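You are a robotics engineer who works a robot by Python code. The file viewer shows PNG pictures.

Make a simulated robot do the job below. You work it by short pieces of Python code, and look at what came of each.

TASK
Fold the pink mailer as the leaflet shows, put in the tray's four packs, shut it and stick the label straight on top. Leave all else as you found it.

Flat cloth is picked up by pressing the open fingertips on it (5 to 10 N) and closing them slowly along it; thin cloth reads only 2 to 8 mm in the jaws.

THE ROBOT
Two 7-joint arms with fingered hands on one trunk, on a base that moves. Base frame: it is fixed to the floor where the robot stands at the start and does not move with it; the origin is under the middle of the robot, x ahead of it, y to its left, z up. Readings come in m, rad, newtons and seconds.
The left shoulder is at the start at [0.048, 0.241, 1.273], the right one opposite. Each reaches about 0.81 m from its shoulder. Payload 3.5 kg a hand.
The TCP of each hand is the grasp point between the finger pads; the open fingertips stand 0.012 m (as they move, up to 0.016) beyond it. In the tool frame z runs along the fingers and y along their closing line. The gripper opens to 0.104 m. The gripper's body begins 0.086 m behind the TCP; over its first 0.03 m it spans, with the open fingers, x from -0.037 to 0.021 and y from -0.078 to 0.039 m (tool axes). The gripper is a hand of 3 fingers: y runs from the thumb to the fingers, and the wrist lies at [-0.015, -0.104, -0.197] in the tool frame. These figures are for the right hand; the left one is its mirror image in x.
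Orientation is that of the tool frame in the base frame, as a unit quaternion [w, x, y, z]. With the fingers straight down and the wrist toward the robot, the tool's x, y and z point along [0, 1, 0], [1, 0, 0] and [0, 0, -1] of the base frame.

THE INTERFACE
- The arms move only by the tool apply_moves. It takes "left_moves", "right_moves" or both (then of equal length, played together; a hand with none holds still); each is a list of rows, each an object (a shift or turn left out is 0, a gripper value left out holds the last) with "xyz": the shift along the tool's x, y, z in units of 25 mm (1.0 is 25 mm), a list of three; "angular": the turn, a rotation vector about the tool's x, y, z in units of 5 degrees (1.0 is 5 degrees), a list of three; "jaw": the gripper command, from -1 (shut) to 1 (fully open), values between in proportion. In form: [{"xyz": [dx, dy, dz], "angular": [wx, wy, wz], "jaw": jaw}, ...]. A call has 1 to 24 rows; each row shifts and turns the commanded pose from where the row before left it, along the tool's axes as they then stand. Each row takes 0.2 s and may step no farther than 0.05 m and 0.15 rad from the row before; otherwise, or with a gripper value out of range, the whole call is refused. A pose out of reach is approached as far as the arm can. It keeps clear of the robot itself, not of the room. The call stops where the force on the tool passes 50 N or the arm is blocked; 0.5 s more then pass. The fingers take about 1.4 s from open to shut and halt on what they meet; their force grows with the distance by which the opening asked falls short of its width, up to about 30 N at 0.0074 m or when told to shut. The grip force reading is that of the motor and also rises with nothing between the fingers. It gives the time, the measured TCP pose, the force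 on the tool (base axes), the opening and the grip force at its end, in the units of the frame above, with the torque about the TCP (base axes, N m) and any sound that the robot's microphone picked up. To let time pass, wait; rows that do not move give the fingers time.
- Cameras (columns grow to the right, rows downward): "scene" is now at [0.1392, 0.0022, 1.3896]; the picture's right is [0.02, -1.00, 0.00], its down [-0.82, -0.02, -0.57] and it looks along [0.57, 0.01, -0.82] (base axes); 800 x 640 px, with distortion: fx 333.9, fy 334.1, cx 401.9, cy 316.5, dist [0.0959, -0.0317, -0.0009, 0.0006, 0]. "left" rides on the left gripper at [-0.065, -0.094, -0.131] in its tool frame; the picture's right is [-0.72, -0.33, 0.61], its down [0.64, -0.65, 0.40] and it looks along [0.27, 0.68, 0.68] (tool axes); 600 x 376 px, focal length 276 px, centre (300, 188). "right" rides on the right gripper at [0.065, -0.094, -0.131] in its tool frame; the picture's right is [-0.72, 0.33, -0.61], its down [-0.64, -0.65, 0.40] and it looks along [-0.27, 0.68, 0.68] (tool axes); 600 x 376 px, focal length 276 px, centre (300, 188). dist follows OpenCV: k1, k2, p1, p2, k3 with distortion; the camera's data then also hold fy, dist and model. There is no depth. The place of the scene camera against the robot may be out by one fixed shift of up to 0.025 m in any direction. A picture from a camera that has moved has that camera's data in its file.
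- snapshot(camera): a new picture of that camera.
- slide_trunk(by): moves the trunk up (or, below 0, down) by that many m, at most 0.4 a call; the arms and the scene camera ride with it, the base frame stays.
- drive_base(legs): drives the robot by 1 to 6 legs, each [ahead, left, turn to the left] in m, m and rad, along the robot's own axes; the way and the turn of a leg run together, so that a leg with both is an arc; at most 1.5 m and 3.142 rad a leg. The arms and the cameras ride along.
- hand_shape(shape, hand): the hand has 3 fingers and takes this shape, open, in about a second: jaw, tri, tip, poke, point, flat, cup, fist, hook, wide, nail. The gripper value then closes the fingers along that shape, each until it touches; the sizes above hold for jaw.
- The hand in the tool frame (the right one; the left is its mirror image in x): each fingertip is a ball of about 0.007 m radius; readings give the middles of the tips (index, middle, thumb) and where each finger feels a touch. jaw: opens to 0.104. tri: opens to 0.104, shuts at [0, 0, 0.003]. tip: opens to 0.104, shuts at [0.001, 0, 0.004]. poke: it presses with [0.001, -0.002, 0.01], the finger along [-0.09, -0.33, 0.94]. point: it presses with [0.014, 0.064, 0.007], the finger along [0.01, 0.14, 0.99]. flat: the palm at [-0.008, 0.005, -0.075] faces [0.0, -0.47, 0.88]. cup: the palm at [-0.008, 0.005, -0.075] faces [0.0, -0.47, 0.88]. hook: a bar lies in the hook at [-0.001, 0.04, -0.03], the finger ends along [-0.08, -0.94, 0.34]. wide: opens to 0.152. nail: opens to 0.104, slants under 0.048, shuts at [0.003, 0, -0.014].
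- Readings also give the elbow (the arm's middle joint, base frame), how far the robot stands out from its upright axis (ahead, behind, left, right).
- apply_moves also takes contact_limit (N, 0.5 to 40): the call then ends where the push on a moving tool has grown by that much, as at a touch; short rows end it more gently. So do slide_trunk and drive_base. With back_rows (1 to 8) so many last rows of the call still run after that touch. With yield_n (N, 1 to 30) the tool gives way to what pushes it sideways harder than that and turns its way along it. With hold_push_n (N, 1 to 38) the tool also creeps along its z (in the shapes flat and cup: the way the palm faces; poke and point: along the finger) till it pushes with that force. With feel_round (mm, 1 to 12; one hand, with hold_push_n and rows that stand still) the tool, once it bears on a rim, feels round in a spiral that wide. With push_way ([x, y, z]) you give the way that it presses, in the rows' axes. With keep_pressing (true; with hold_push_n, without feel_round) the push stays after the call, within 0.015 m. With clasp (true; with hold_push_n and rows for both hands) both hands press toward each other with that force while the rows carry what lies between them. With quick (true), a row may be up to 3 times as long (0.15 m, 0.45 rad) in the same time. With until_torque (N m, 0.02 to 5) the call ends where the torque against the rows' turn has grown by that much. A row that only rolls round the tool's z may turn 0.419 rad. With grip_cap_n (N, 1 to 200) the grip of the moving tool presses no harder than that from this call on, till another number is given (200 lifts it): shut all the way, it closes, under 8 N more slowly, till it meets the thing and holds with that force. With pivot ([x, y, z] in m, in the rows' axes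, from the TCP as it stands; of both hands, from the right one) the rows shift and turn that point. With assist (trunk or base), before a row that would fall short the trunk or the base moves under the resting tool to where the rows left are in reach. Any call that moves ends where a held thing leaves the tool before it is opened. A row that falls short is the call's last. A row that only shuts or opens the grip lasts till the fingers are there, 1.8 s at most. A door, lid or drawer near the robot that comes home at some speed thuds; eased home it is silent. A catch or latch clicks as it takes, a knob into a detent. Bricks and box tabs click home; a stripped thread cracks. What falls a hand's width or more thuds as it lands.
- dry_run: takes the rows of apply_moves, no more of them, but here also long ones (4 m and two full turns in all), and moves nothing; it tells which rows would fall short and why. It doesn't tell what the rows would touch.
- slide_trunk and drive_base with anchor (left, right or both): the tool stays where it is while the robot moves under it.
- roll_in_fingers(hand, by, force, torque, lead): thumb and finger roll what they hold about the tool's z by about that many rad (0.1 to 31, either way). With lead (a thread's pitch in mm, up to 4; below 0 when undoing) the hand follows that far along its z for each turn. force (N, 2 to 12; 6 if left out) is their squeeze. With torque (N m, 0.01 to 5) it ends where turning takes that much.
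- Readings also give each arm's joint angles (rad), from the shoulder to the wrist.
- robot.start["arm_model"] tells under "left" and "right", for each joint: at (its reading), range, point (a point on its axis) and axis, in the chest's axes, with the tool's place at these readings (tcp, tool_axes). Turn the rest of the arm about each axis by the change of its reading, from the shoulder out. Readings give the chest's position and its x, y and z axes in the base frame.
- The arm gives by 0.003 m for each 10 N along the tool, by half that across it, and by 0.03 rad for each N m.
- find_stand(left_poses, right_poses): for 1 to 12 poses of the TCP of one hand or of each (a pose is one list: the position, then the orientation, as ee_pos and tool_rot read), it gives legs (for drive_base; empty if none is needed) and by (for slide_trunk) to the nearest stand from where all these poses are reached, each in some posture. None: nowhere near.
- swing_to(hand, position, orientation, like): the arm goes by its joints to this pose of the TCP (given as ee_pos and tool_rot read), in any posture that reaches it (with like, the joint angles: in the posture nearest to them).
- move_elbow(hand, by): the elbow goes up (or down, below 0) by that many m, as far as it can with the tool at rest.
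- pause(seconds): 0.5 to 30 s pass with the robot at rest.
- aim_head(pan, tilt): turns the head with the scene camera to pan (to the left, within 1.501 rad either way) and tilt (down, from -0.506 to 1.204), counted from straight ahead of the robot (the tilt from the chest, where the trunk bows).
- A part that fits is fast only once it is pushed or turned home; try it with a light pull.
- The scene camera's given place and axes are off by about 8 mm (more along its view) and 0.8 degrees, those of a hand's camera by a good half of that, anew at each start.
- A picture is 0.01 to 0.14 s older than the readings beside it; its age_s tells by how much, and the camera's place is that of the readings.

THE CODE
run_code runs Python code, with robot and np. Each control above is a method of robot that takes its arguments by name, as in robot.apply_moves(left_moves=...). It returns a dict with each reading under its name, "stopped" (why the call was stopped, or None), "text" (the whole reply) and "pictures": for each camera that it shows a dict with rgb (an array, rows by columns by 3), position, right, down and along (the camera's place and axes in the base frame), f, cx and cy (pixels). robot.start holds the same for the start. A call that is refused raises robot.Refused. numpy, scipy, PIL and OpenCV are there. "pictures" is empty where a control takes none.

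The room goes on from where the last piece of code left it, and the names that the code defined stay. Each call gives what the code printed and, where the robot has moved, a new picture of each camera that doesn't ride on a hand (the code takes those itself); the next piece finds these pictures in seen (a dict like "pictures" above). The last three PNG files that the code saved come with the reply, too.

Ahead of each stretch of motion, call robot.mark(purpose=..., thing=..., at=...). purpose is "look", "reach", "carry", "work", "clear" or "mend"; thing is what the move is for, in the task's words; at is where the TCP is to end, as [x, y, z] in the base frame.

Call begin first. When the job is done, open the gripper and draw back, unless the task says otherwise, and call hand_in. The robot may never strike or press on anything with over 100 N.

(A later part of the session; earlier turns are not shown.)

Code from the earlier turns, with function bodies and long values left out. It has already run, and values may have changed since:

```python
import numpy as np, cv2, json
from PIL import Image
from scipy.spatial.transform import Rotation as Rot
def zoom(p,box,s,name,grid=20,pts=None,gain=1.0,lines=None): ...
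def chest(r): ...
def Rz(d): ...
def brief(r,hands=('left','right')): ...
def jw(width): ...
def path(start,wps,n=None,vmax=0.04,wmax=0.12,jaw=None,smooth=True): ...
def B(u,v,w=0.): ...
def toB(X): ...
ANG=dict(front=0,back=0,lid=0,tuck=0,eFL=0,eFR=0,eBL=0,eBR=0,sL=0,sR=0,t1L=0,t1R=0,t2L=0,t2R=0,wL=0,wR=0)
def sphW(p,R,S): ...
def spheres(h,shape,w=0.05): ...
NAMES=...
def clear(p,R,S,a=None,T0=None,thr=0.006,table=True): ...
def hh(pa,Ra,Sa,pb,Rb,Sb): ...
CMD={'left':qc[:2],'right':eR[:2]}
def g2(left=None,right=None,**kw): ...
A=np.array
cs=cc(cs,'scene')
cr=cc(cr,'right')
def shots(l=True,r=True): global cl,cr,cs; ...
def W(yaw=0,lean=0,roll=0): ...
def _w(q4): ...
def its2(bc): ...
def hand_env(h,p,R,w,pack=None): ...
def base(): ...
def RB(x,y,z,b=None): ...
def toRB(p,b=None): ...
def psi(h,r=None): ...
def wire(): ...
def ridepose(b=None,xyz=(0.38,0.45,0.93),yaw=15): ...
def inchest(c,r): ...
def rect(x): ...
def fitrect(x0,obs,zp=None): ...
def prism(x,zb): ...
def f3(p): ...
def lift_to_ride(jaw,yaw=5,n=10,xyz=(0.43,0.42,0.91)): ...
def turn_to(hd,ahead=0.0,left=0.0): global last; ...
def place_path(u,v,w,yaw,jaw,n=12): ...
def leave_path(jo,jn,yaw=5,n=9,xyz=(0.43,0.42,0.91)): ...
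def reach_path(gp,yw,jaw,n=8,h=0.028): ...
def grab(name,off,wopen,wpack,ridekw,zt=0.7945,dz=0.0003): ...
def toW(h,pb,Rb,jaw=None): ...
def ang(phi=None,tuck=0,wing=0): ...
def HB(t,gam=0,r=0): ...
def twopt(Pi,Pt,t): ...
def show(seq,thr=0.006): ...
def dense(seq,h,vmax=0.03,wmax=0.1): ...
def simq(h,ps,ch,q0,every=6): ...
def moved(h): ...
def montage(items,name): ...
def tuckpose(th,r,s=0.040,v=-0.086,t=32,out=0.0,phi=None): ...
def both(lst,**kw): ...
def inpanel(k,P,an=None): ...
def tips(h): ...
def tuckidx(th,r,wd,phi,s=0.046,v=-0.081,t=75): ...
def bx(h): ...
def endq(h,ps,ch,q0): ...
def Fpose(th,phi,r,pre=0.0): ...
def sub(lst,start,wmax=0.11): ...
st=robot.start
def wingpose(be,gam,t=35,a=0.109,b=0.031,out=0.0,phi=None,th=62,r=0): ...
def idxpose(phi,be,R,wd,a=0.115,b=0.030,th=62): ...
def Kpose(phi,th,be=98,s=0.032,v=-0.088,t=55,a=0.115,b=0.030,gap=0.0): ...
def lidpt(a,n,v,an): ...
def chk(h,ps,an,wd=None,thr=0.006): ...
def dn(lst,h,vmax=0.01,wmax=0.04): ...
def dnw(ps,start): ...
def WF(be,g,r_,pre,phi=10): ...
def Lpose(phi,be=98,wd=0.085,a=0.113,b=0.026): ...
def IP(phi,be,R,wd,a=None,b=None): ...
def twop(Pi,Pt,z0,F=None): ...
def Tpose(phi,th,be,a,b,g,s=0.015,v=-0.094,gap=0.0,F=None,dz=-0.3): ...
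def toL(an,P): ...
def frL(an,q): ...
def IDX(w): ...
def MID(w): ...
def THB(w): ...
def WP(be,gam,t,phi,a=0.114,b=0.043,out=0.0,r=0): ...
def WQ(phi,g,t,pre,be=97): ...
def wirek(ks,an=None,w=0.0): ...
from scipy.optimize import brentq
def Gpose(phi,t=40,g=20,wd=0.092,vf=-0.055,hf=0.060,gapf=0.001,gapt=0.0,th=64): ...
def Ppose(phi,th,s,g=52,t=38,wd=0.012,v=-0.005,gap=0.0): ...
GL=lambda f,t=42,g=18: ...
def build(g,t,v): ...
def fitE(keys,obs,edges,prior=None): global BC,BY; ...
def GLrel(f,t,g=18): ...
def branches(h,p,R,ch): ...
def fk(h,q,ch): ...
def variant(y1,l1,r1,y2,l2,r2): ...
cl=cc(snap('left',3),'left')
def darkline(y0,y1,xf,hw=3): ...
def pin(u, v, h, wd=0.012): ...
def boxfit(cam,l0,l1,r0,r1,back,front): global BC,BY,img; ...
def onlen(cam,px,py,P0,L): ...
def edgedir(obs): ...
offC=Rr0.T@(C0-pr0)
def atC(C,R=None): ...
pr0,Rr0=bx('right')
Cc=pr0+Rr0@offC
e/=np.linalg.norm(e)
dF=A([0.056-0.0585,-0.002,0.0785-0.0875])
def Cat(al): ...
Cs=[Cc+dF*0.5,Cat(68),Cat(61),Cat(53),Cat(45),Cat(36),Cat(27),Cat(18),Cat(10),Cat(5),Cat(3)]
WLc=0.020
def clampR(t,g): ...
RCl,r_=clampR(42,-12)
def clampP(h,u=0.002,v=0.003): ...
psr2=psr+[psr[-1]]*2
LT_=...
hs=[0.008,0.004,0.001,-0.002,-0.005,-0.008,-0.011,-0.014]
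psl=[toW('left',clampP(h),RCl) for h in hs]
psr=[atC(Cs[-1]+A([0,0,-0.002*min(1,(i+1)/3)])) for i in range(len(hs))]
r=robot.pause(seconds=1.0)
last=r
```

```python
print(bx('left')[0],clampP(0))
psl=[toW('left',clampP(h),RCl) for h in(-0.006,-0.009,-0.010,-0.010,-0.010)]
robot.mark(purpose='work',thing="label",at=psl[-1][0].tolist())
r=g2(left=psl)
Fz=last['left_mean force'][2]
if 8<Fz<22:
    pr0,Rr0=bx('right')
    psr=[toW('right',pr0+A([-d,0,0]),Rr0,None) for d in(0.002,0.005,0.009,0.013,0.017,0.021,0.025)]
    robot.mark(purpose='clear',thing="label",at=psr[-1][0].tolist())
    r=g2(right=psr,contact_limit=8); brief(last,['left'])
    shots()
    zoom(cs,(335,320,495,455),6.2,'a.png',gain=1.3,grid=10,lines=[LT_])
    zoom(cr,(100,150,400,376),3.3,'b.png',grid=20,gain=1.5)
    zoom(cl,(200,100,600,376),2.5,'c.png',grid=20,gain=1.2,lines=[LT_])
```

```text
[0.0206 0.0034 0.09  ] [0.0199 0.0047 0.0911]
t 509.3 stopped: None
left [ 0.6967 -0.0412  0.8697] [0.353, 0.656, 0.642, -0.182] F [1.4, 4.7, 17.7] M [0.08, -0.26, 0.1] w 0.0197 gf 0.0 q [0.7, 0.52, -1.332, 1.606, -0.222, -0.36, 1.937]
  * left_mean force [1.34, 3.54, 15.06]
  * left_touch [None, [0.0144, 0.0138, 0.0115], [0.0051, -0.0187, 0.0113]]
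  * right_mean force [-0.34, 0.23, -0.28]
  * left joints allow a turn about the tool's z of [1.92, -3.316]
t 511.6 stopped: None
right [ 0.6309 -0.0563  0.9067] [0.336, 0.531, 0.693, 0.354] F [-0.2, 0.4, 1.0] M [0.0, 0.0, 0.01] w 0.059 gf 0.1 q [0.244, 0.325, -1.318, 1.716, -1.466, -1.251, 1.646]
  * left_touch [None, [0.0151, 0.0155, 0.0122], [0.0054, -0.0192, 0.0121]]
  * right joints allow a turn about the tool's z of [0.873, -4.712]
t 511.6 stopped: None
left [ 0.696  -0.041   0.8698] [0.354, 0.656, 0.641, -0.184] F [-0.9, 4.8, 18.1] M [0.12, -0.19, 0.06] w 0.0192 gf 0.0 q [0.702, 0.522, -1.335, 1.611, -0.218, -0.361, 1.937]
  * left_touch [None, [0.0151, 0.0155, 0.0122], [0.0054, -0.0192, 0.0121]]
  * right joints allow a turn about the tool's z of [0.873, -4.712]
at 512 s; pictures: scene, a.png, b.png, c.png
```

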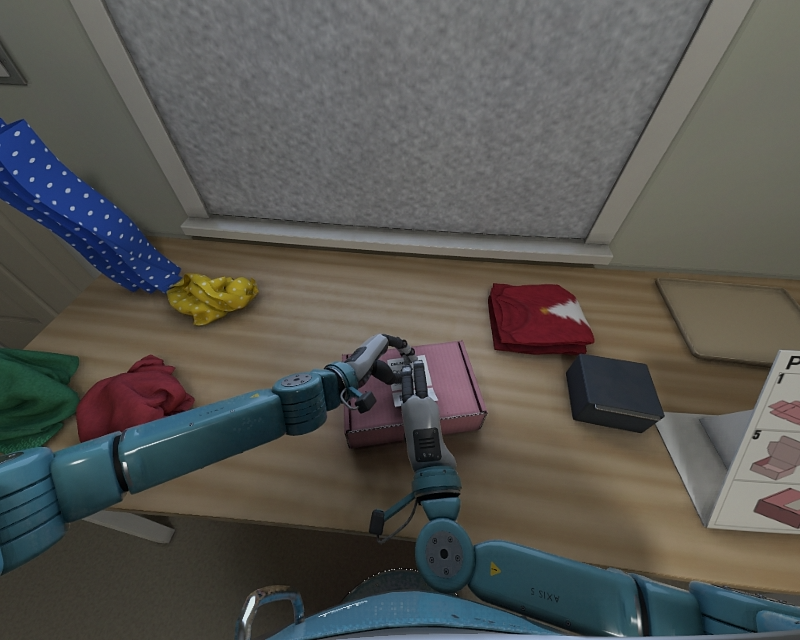

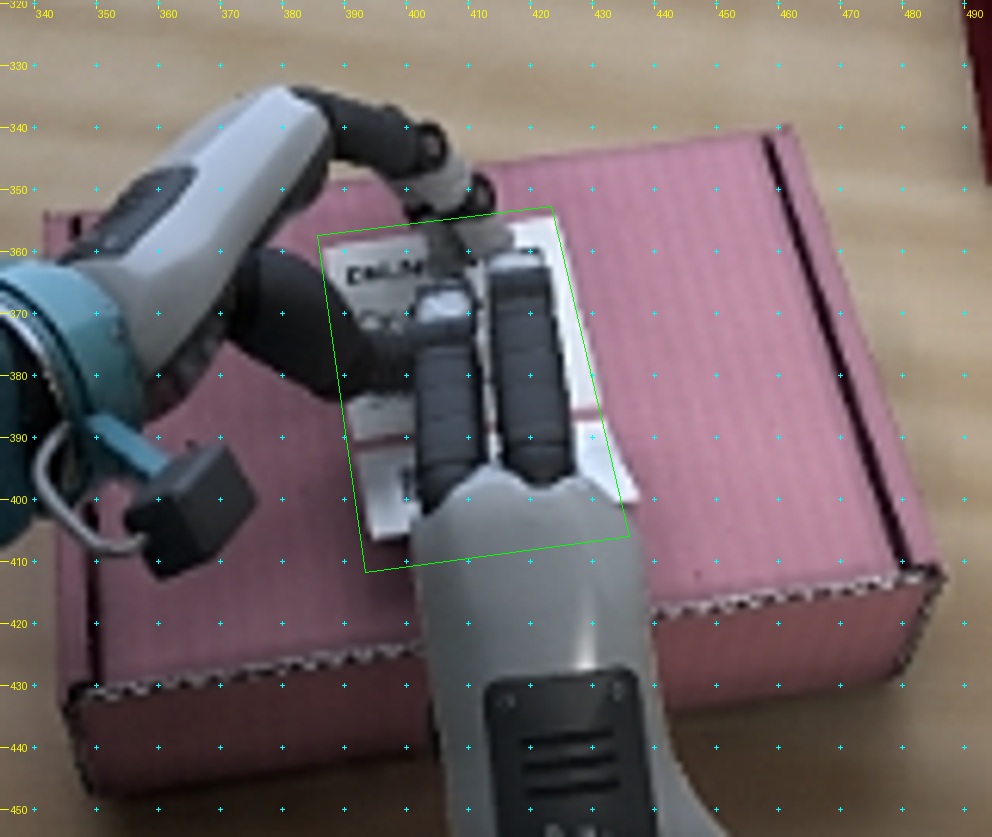

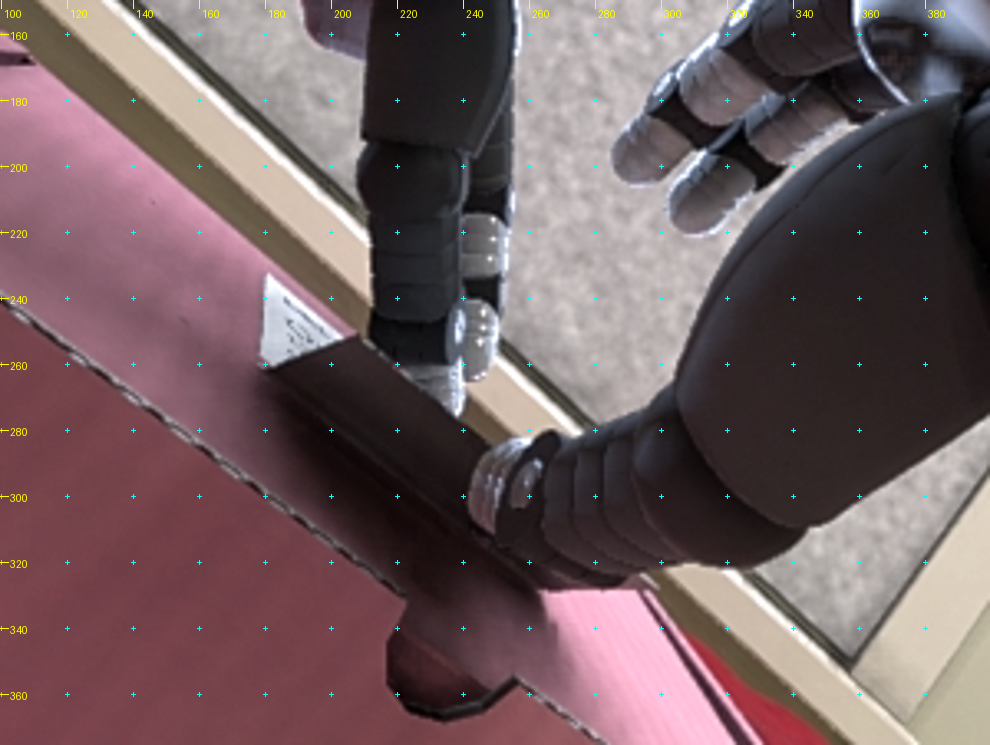

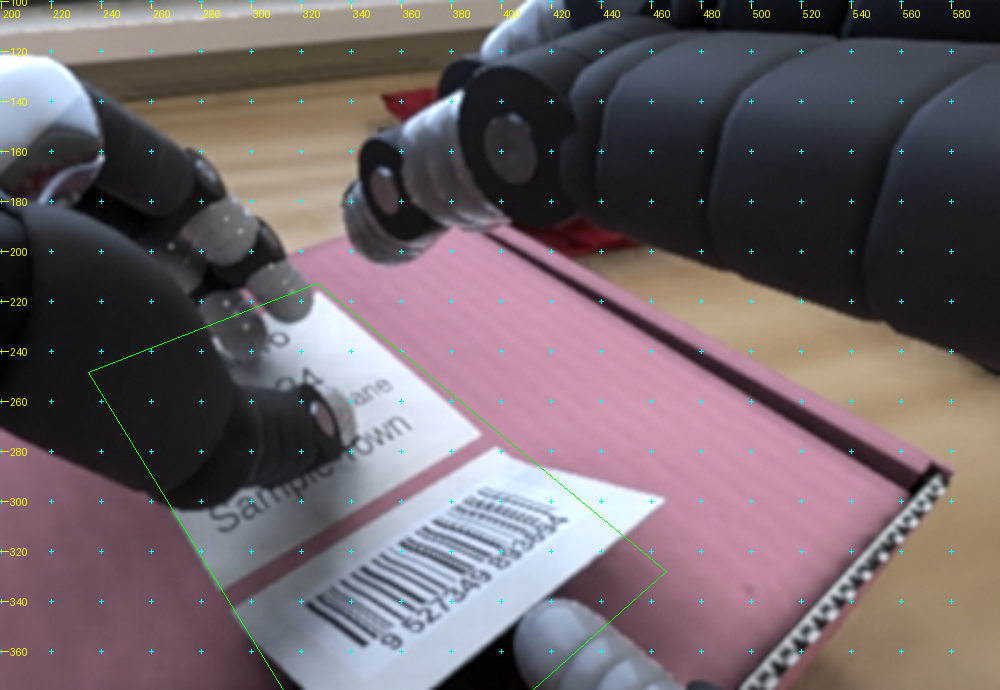

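```python
print(CMD)
print(RCl)
print(bx('left'),bx('right'))
```

```text
{'left': [array([ 0.695 , -0.0424,  0.8611]), array([[ 0.0999,  0.9736,  0.2054],
       [ 0.713 ,  0.0739, -0.6973],
       [-0.694 ,  0.2161, -0.6867]])], 'right': [array([ 0.6301, -0.0553,  0.9051]), array([[-0.2115,  0.4992,  0.8403],
       [ 0.9734,  0.1852,  0.1349],
       [-0.0883,  0.8465, -0.5251]])]}
[[-0.2999  0.954  -0.0028]
 [ 0.6545  0.2079  0.7269]
 [ 0.694   0.2161 -0.6867]]
(array([0.0199, 0.0047, 0.0811]), array([[-0.2999,  0.954 , -0.0028],
       [ 0.6545,  0.2079,  0.7269],
       [ 0.694 ,  0.2161, -0.6867]])) (array([-0.046 ,  0.0015,  0.1251]), array([[ 0.0761,  0.5313,  0.8438],
       [ 0.9932,  0.0346, -0.1113],
       [-0.0883,  0.8465, -0.5251]]))
at 512 s; pictures: none, as the robot has not moved
```

```python
shots()
zoom(cs,(300,290,540,490),4,'a.png')
Image.fromarray(cl['rgb']).resize((1200,752),Image.BICUBIC).save('b.png')
Image.fromarray(cr['rgb']).resize((1200,752),Image.BICUBIC).save('c.png')
for h in ('left','right'):
    print(h,[np.round(toB(t),4) for t in tips(h)])
print(last['left_ft_force'],last['right_ft_force'])
```

```text
left [array([ 0.0352, -0.0137,  0.0954]), array([ 0.0407, -0.0031,  0.0831]), array([ 0.0041, -0.0022,  0.0836])]
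right [array([-0.0222,  0.0083,  0.1556]), array([-0.0238, -0.0093,  0.1572]), array([-0.0638, -0.0011,  0.0933])]
[-0.9, 4.8, 18.1] [-0.2, 0.4, 1.0]
at 512 s; pictures: a.png, b.png, c.png
```

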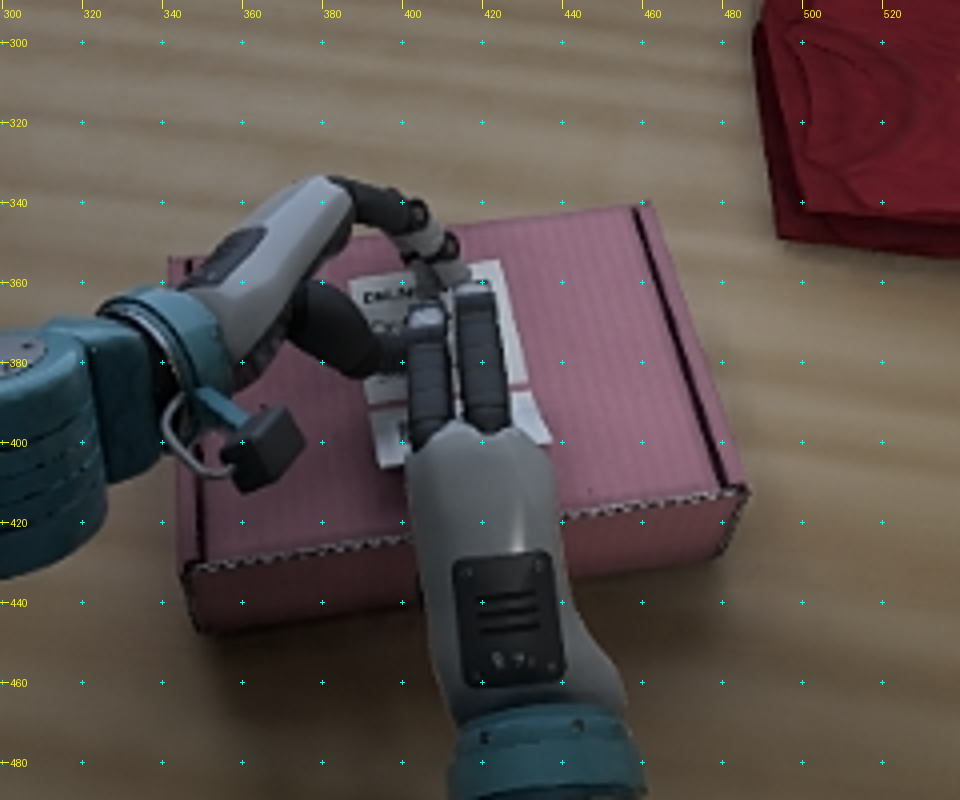

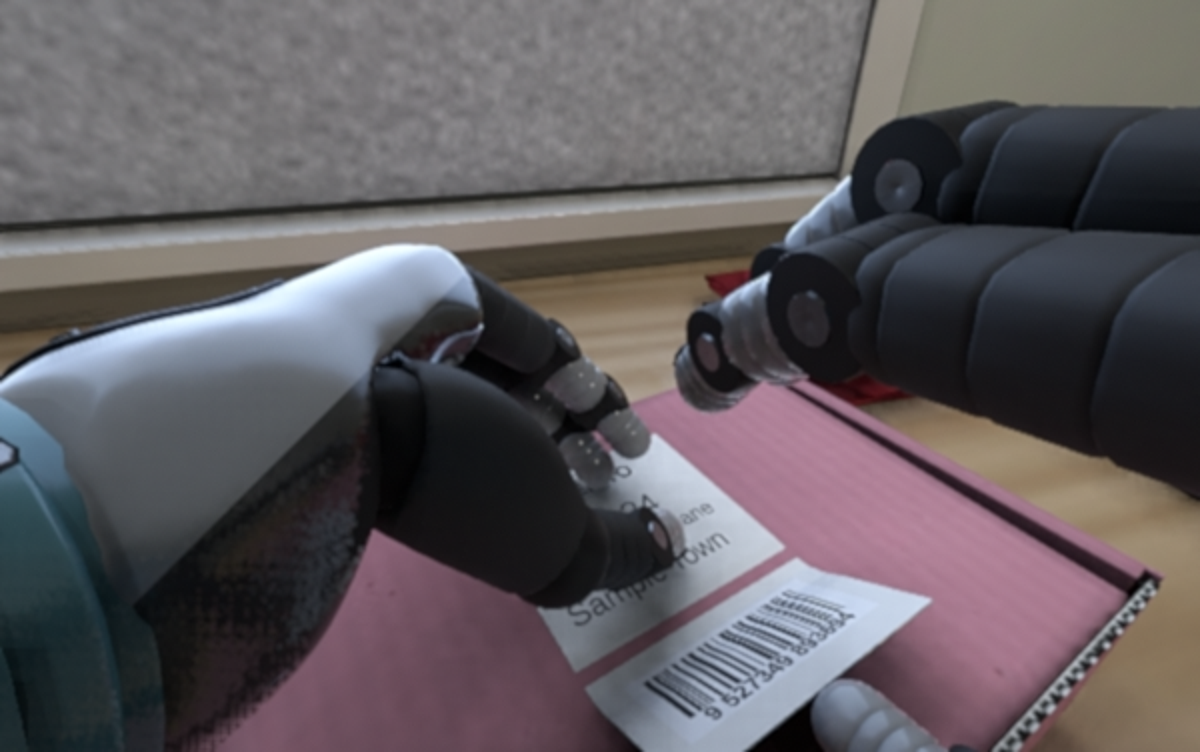

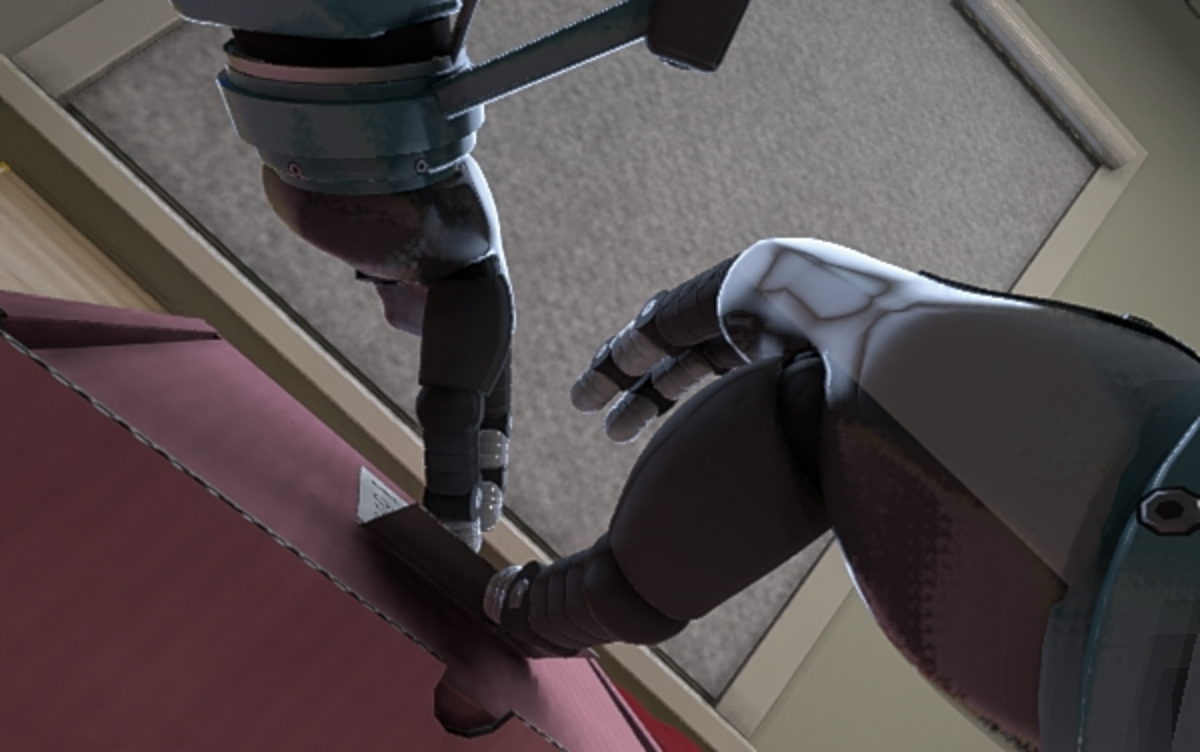

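```python
print([j['range'] for j in st['arm_model']['right']['joints']] if 'joints' in st['arm_model']['right'] else st['arm_model']['right'])
p0,R0=CMD['right']
b0=toB(p0)
wps=[[B(b0[0]-0.018,b0[1]-0.002,b0[2]+0.004),R0],[B(b0[0]-0.026,b0[1]-0.03,b0[2]+0.04),R0],[A([0.66,-0.26,0.98]),W(15,55)]]
ps=path(CMD['right'],wps,n=10,jaw=jw(0.08))
g2(right=ps,dry=True)
```

```text
{'at': [-0.10996, 0.18186, -0.51435, 2.50001, -0.26267, -1.67796, 0.45169], 'range': [[-1.15192, 2.96706], [-0.40143, 2.56563], [-2.56563, 2.56563], [0.03491, 2.51327], [-2.86234, 2.86234], [-2.00713, 2.00713], [-3.00197, 3.00197]], 'point': [[0.02, -0.1735, 0.0], [0.02, -0.2405, 0.0], [0.0102, -0.2569, -0.0885], [0.012, -0.2812, -0.3001], [0.0832, -0.2344, -0.2612], [0.1965, -0.1522, -0.1338], [0.233, -0.1521, -0.175]], 'axis': [[0.0, -1.0, 0.0], [-0.994, 0.0, 0.1098], [-0.108, -0.1808, -0.9776], [0.5063, -0.8563, 0.1025], [0.5986, 0.4345, 0.673], [0.3277, -0.8994, 0.2892], [0.6628, 0.0007, -0.7488]], 'slides': [False, False, False, False, False, False, False], 'tcp': [0.3161, -0.1369, -0.3222], 'tool_axes': [[-0.0009, 1.0, 0.0002], [0.9969, 0.0009, 0.0787], [0.0787, 0.0002, -0.9969]]}
every row is in reach
right fingertips at the last pose, as now bent (base frame): [[0.683, -0.247, 1.009], [0.688, -0.265, 1.009], [0.643, -0.265, 0.948]]
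at 512 s; pictures: scene
```

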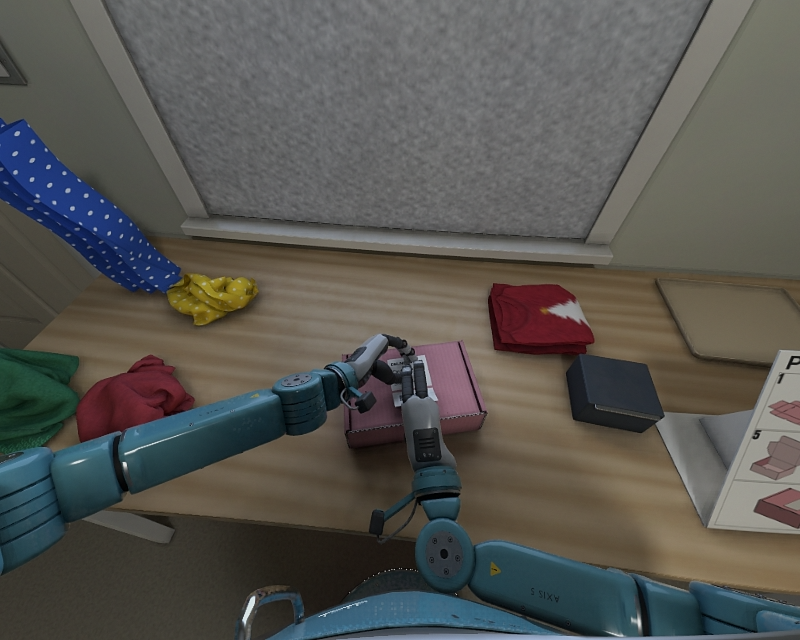

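```python
print(last['chest position'],last['chest axes'])
cp=A(last['chest position']); cR=A(last['chest axes']).T
ch=(cp,cR)
for tgt,Rt in [([0.66,-0.26,0.98],W(15,55)),([0.66,-0.24,0.98],W(20,55)),([0.68,-0.24,0.99],W(25,50))]:
    wps=[[B(b0[0]-0.018,b0[1]-0.002,b0[2]+0.004),R0],[B(b0[0]-0.026,b0[1]-0.03,b0[2]+0.04),R0],[A(tgt),Rt]]
    ps=path(CMD['right'],wps,n=12,jaw=jw(0.08))
    simq('right',ps,ch,last['right_joint angles'],every=3)
```

```text
[0.2533, -0.0926, 1.2761] [[0.9837, 0.1626, -0.0773], [-0.1632, 0.9866, -0.0005], [0.0762, 0.0131, 0.997]]
0 [-0.06  0.    0.13] d0.42 psi30 [ 0.22  0.34 -1.33  1.75 -1.48 -1.27  1.63] j0.03 el [ 0.37 -0.39  0.98] arm220 
3 [-0.07 -0.04  0.17] d0.36 psi34 [ 0.2   0.51 -1.3   2.01 -1.42 -1.27  1.54] j0.08 el [ 0.37 -0.44  1.  ] arm207 
6 [-0.07 -0.11  0.18] d0.33 psi51 [ 0.18  0.74 -1.23  2.15 -1.35 -1.21  1.65] j0.08 el [ 0.38 -0.5   1.04] arm207 
9 [-0.08 -0.17  0.19] d0.31 psi75 [ 0.17  0.99 -1.16  2.24 -1.29 -1.15  1.83] j0.09 el [ 0.38 -0.56  1.09] arm206 
11 [-0.08 -0.2   0.2 ] d0.30 psi88 [ 0.19  1.12 -1.16  2.26 -1.26 -1.14  1.95] j0.04 el [ 0.38 -0.58  1.12] arm200 
min clearance 0.131
0 [-0.06  0.    0.13] d0.42 psi30 [ 0.22  0.34 -1.32  1.74 -1.48 -1.26  1.63] j0.03 el [ 0.37 -0.39  0.98] arm220 
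3 [-0.07 -0.03  0.17] d0.36 psi34 [ 0.21  0.49 -1.32  1.99 -1.42 -1.28  1.54] j0.08 el [ 0.38 -0.44  1.  ] arm205 
6 [-0.07 -0.09  0.18] d0.33 psi52 [ 0.23  0.74 -1.28  2.15 -1.34 -1.21  1.65] j0.09 el [ 0.39 -0.5   1.04] arm200 
9 [-0.07 -0.15  0.19] d0.31 psi77 [ 0.24  0.99 -1.22  2.23 -1.28 -1.11  1.84] j0.09 el [ 0.39 -0.55  1.09] arm200 
11 [-0.07 -0.18  0.2 ] d0.30 psi88 [ 0.24  1.11 -1.19  2.25 -1.28 -1.06  1.97] j0.05 el [ 0.39 -0.58  1.12] arm195 
min clearance 0.144
0 [-0.06  0.    0.13] d0.42 psi30 [ 0.22  0.34 -1.33  1.75 -1.48 -1.26  1.63] j0.03 el [ 0.37 -0.39  0.98] arm220 
3 [-0.07 -0.04  0.17] d0.36 psi34 [ 0.2   0.5  -1.3   2.01 -1.41 -1.26  1.53] j0.08 el [ 0.37 -0.44  1.  ] arm207 
6 [-0.06 -0.1   0.18] d0.32 psi56 [ 0.23  0.77 -1.22  2.19 -1.25 -1.13  1.62] j0.09 el [ 0.39 -0.51  1.04] arm199 
9 [-0.05 -0.16  0.2 ] d0.30 psi81 [ 0.28  1.06 -1.16  2.27 -1.12 -0.97  1.81] j0.09 el [ 0.4  -0.57  1.11] arm192 
11 [-0.05 -0.19  0.21] d0.30 psi92 [ 0.31  1.19 -1.12  2.28 -1.1  -0.87  1.95] j0.05 el [ 0.4  -0.59  1.15] arm182 
min clearance 0.15
at 512 s; pictures: none, as the robot has not moved
```

```python
tgt=A([0.66,-0.24,0.98])
wps=[[B(b0[0]-0.020,b0[1]-0.002,b0[2]+0.003),R0],[B(b0[0]-0.028,b0[1]-0.03,b0[2]+0.045),R0],[tgt,W(20,55)]]
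ps=path(CMD['right'],wps,n=13)
for i,x in enumerate(ps):
    x[2]=jw(0.06+ (0.104-0.06)*np.clip((i-3)/7,0,1))
    print(i,toB(x[0]).round(3),round(x[2],2))
robot.mark(purpose='clear',thing='label',at=[float(v) for v in tgt])
r=g2(right=ps)
shots(r=False)
zoom(cs,(300,290,540,490),4,'a.png')
Image.fromarray(cl['rgb']).resize((1200,752),Image.BICUBIC).save('b.png')
print(last['left_ft_force'])
```

```text
0 [-0.055  0.001  0.127] 0.15
1 [-0.067 -0.005  0.135] 0.15
2 [-0.07  -0.016  0.151] 0.15
3 [-0.073 -0.026  0.167] 0.15
4 [-0.074 -0.043  0.173] 0.27
5 [-0.073 -0.062  0.177] 0.4
6 [-0.073 -0.081  0.18 ] 0.52
7 [-0.072 -0.099  0.184] 0.64
8 [-0.072 -0.118  0.187] 0.76
9 [-0.071 -0.137  0.191] 0.88
10 [-0.071 -0.156  0.195] 1.0
11 [-0.07  -0.175  0.198] 1.0
12 [-0.07  -0.184  0.2  ] 1.0
t 514.7 stopped: None
right [ 0.6617 -0.2401  0.9807] [0.266, 0.508, 0.726, 0.379] F [0.4, -0.3, -0.4] M [0.0, 0.0, 0.0] w 0.1038 gf 0.0 q [0.216, 1.11, -1.166, 2.243, -1.285, -1.051, 1.972]
  * left_touch [None, [0.0149, 0.0145, 0.0114], [0.0063, -0.0199, 0.011]]
  * right joints allow a turn about the tool's z of [2.618, -1.222]
[0.0, 2.8, 17.7]
at 515 s; pictures: scene, a.png, b.png
```

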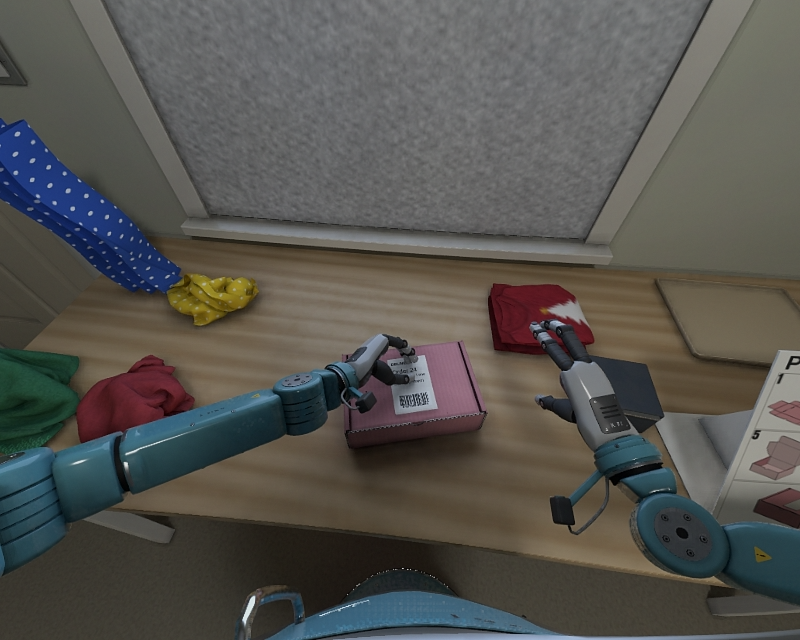

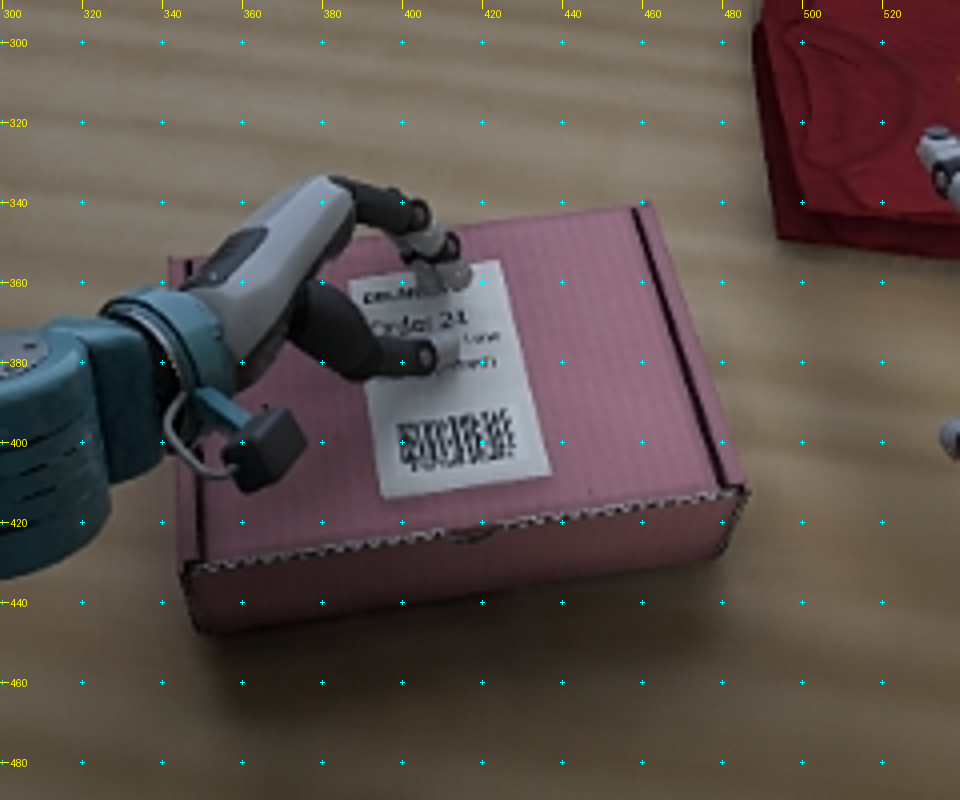

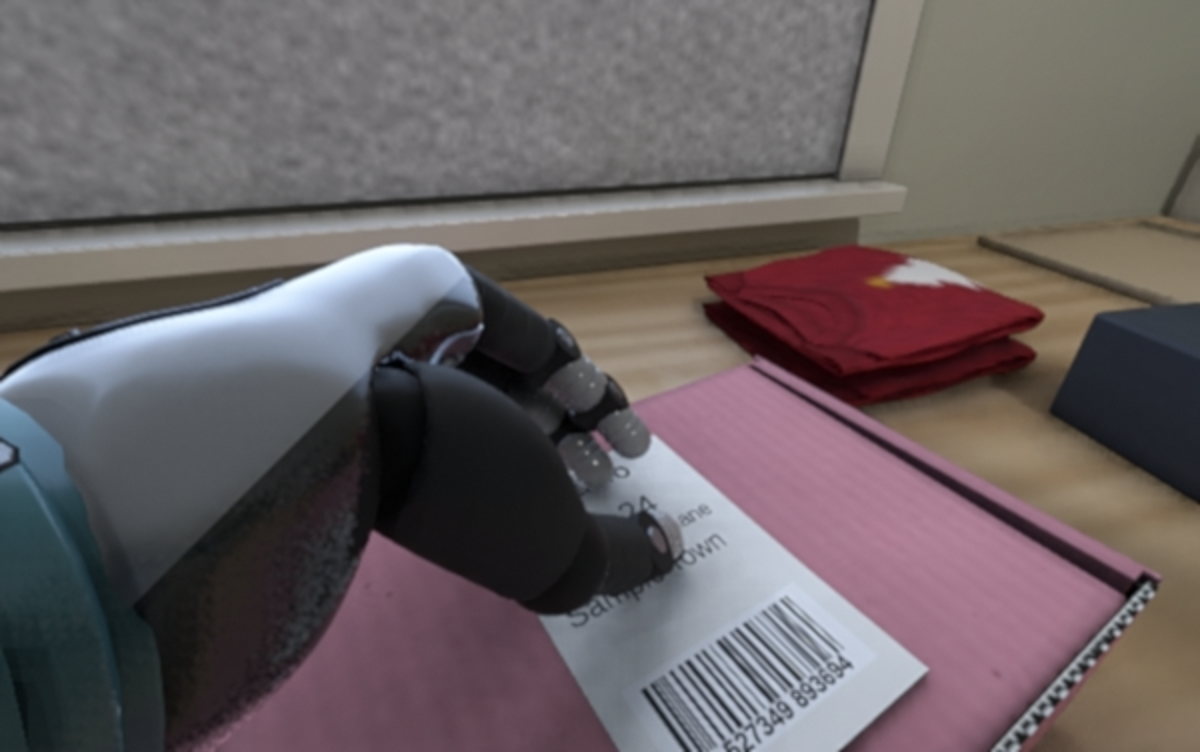

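```python
robot.mark(purpose='work',thing='label',at=[float(v) for v in toW('left',clampP(-0.010,u=-0.042),RCl)[0]])
seq=[(-0.002,0.002),(0.007,-0.001),(0.012,-0.020),(0.008,-0.039),(0.002,-0.042),(-0.002,-0.042),(-0.006,-0.042),(-0.009,-0.042),(-0.009,-0.042),(-0.009,-0.042),(-0.009,-0.042)]
ps=[toW('left',clampP(h,u=u),RCl) for h,u in seq]
r=g2(left=ps)
print([np.round(toB(t),4) for t in tips('left')], last.get('left_touch'))
shots(r=False)
zoom(cs,(300,290,540,490),4,'a.png')
Image.fromarray(cl['rgb']).resize((1200,752),Image.BICUBIC).save('b.png')
```

```text
t 517.0 stopped: None
left [ 0.653  -0.0555  0.8689] [0.351, 0.655, 0.642, -0.187] F [-0.2, 1.3, 10.2] M [0.05, -0.08, 0.04] w 0.0211 gf 0.0 q [0.609, 0.553, -1.328, 1.749, -0.297, -0.457, 1.948]
  * left_mean force [-0.65, 1.73, 9.83]
  * left_touch [None, [0.0145, 0.014, 0.0108], [0.0044, -0.0191, 0.0127]]
  * right_mean force [-0.15, 0.0, 0.1]
  * left joints allow a turn about the tool's z of [5.411, -2.967]
[array([-0.0101, -0.0153,  0.0944]), array([-0.0046, -0.0037,  0.0833]), array([-0.0417, -0.0051,  0.0831])] [None, [0.0145, 0.014, 0.0108], [0.0044, -0.0191, 0.0127]]
at 517 s; pictures: scene, a.png, b.png
```

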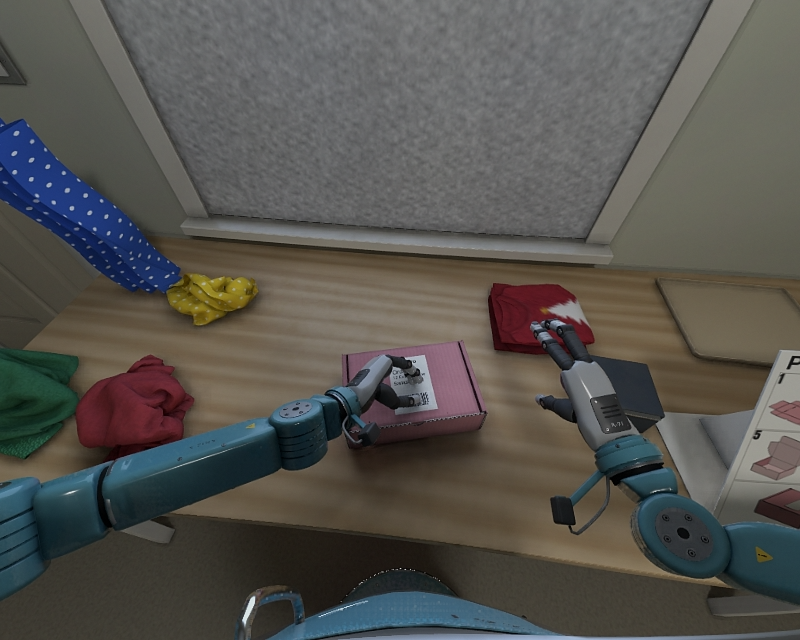

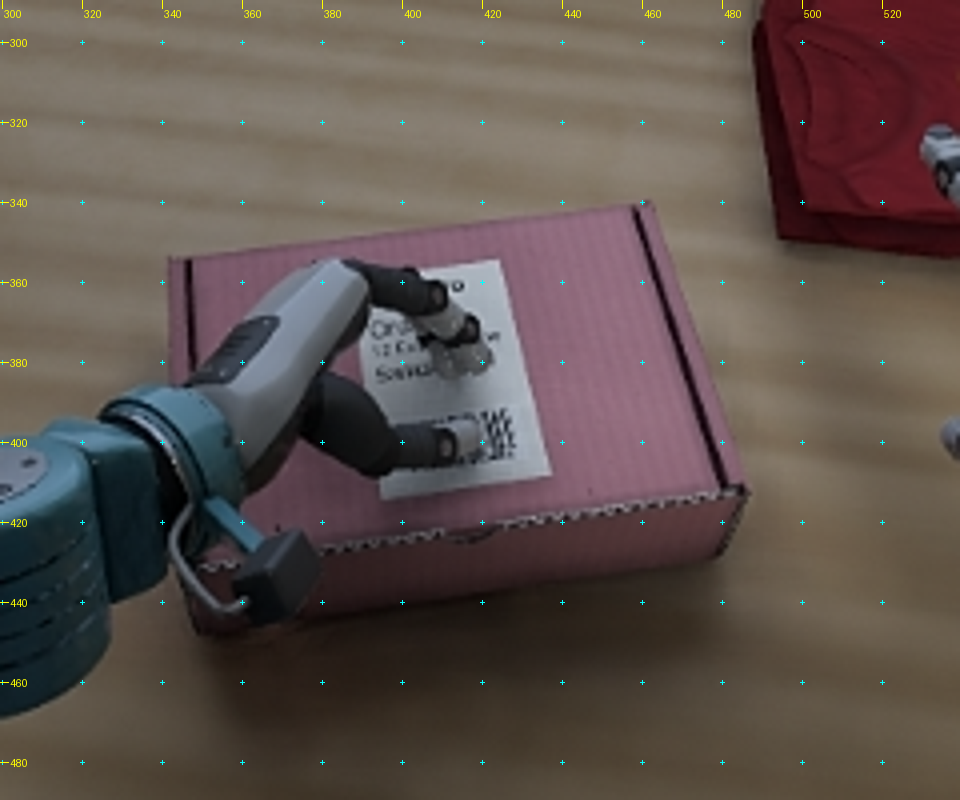

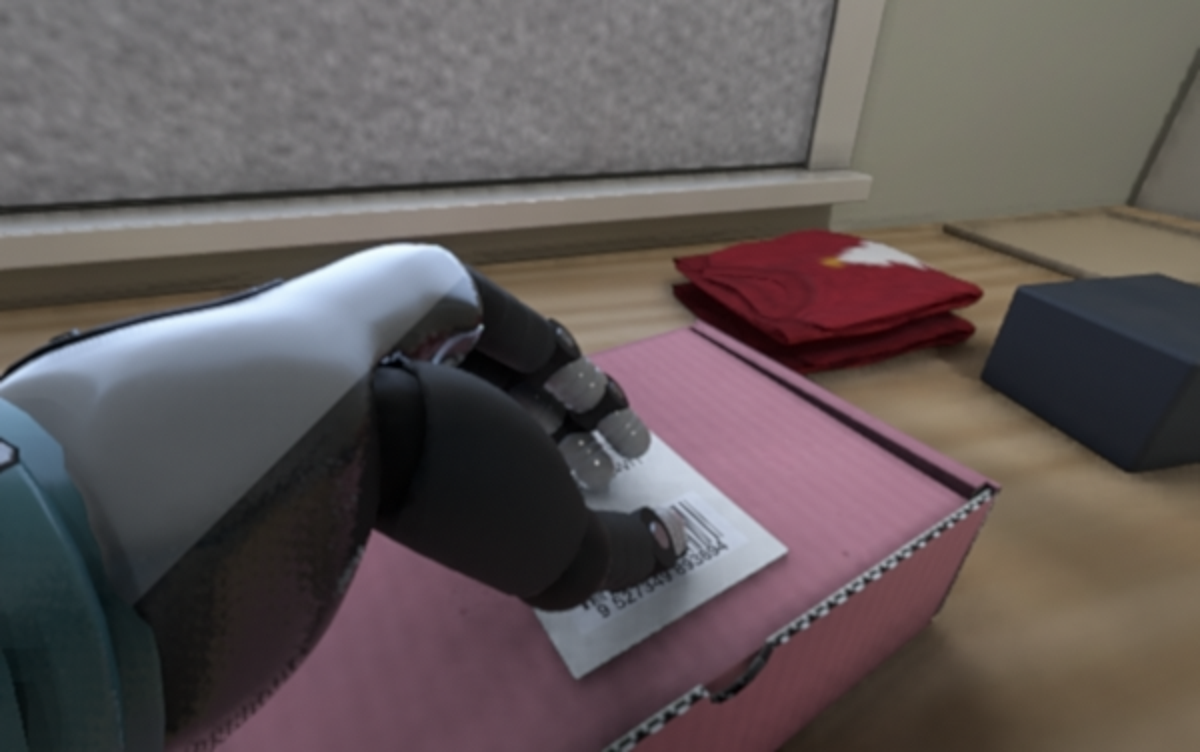

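```python
robot.mark(purpose='work',thing='label',at=[float(v) for v in toW('left',clampP(-0.014,u=-0.042),RCl)[0]])
ps=[toW('left',clampP(h,u=-0.042),RCl) for h in (-0.012,-0.014,-0.014,-0.014,-0.014)]
r=g2(left=ps)
print([np.round(toB(t),4) for t in tips('left')], last.get('left_touch'))
shots(r=True)
zoom(cl,(250,200,520,376),4.4,'b.png',gain=1.3)
Image.fromarray(cr['rgb']).resize((1200,752),Image.BICUBIC).save('c.png')
```

```text
t 518.5 stopped: None
left [ 0.6531 -0.0562  0.8692] [0.356, 0.655, 0.64, -0.184] F [-1.3, 3.2, 21.3] M [0.09, -0.16, 0.04] w 0.0207 gf 0.2 q [0.593, 0.55, -1.314, 1.747, -0.318, -0.449, 1.951]
  * left_mean force [-0.45, 2.52, 18.28]
  * left_touch [None, [0.016, 0.0146, 0.0116], [0.0059, -0.0195, 0.0111]]
  * right_mean force [0.0, -0.15, -0.01]
  * left joints allow a turn about the tool's z of [5.411, -2.967]
[array([-0.0103, -0.0159,  0.0949]), array([-0.0047, -0.0048,  0.0829]), array([-0.0418, -0.0037,  0.0824])] [None, [0.016, 0.0146, 0.0116], [0.0059, -0.0195, 0.0111]]
at 519 s; pictures: scene, b.png, c.png
```

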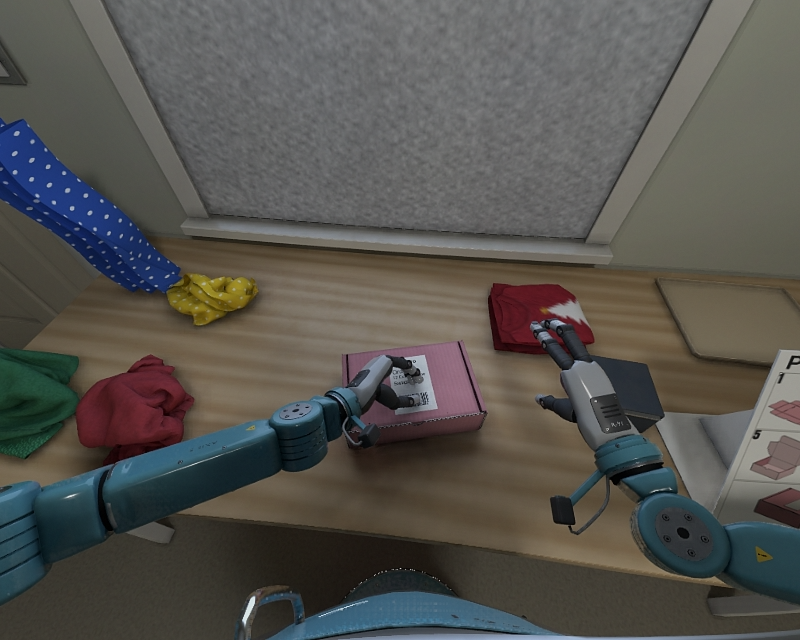

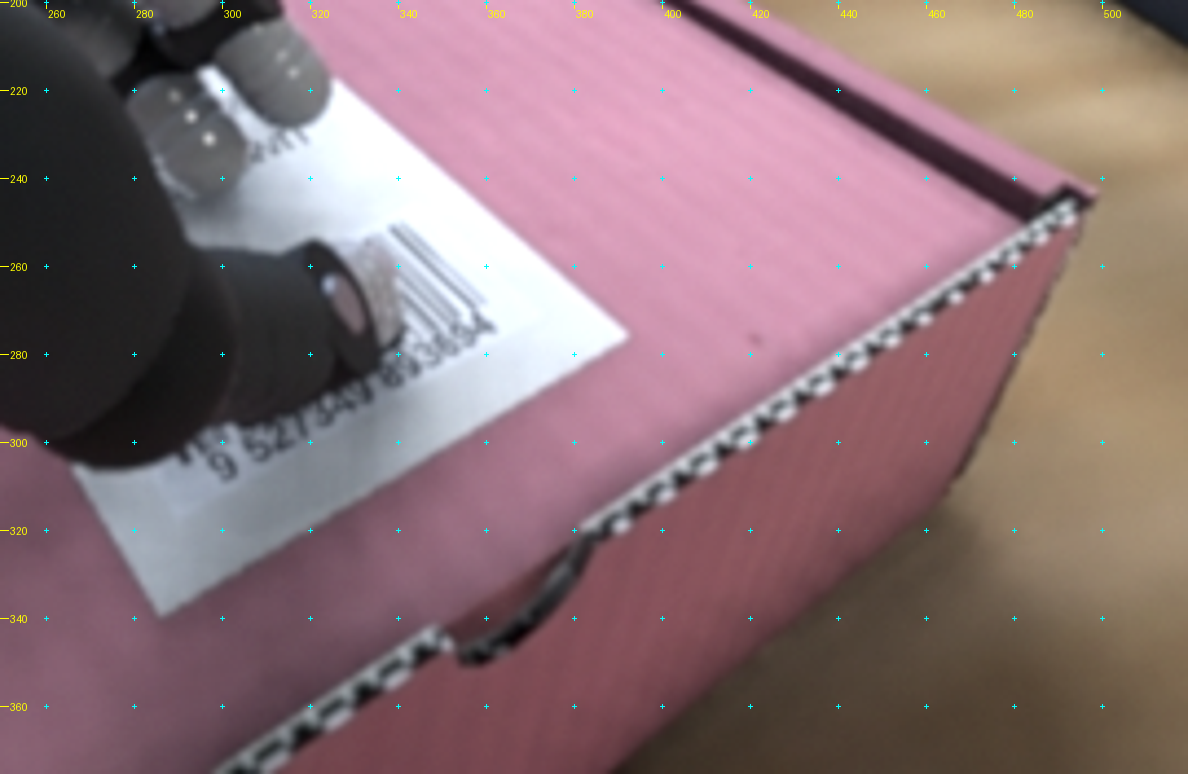

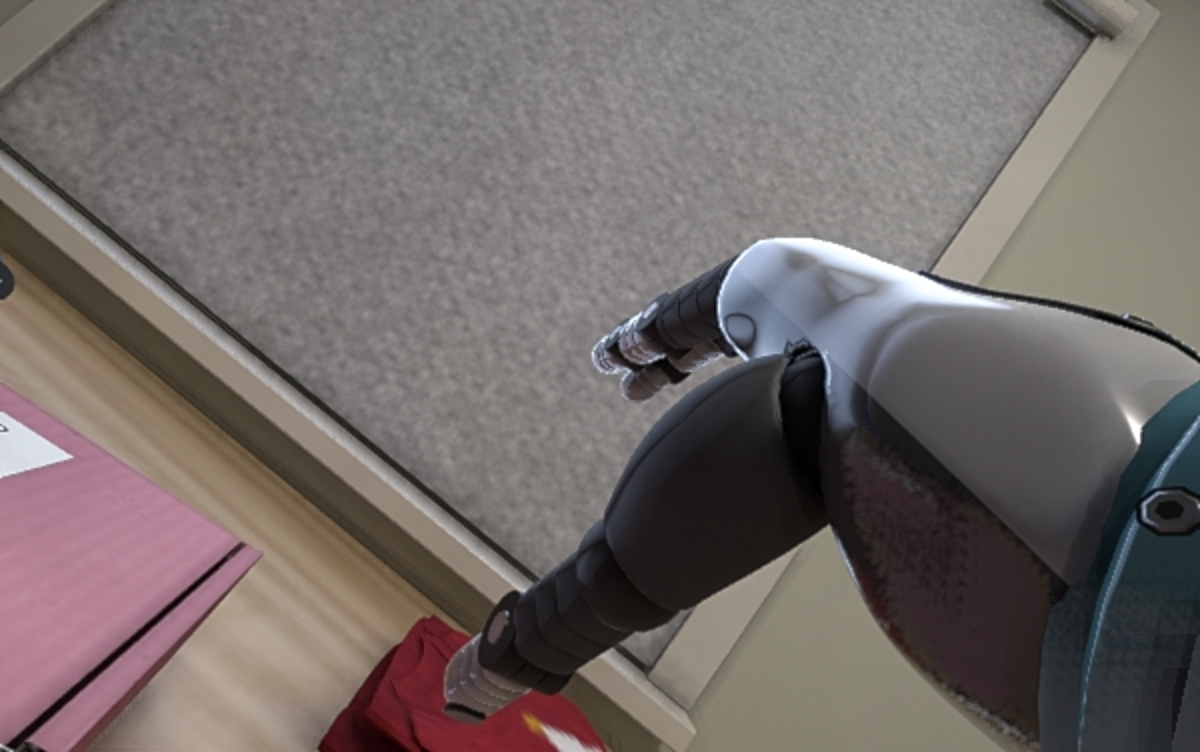

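```python
pL,RL=CMD['left']
tgtL=A([0.66,0.12,0.98])
RtL=Rz(20)@RL
wps=[[pL+A([0,0,0.03]),RL],[pL+A([0,0.04,0.075]),RL],[tgtL,RtL]]
psL=path(CMD['left'],wps,n=11)
for i,x in enumerate(psL):
    x[2]=None if i<2 else jw(0.02+(0.104-0.02)*np.clip((i-1)/7,0,1))
    print(i,toB(x[0]).round(3),x[2])
ch=chest(last)
print(last['left_elbow'])
simq('left',psL,ch,last['left_joint angles'],every=2)
r_=g2(left=psL,dry=True)
```

```text
0 [-0.024 -0.005  0.089] None
1 [-0.023 -0.002  0.111] None
2 [-0.019  0.013  0.128] -0.3846153846153846
3 [-0.014  0.028  0.146] -0.15384615384615385
4 [-0.008  0.047  0.157] 0.07692307692307687
5 [-0.     0.068  0.165] 0.3076923076923075
6 [0.007 0.088 0.173] 0.5384615384615385
7 [0.014 0.109 0.181] 0.7692307692307694
8 [0.022 0.13  0.188] 1.0
9 [0.029 0.151 0.196] 1.0
10 [0.033 0.161 0.2  ] 1.0
[0.3507, 0.3006, 1.0389]
0 [-0.02 -0.    0.09] d0.41 psi65 [ 0.62  0.56 -1.34  1.76 -0.3  -0.47  1.96] j0.03 el [0.36 0.31 1.04] arm572 
2 [-0.02  0.01  0.13] d0.38 psi69 [ 0.69  0.66 -1.35  1.9  -0.16 -0.53  1.91] j0.07 el [0.36 0.33 1.07] arm592 
4 [-0.01  0.05  0.16] d0.36 psi74 [ 0.73  0.78 -1.33  2.01 -0.09 -0.55  1.91] j0.06 el [0.35 0.36 1.09] arm624 
6 [0.01 0.09 0.17] d0.34 psi77 [ 0.72  0.88 -1.29  2.09 -0.13 -0.62  2.01] j0.05 el [0.33 0.38 1.11] arm654 
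8 [0.02 0.13 0.19] d0.33 psi79 [ 0.7   0.98 -1.24  2.16 -0.14 -0.68  2.08] j0.05 el [0.31 0.4  1.12] arm681 
10 [0.03 0.16 0.2 ] d0.32 psi83 [ 0.71  1.06 -1.23  2.2  -0.15 -0.72  2.15] j0.04 el [0.3  0.41 1.14] arm701 
min clearance 0.298
every row is in reach
left fingertips at the last pose, as now bent (base frame): [[0.678, 0.12, 0.985], [0.675, 0.132, 0.973], [0.645, 0.11, 0.974]]
at 519 s; pictures: scene
```

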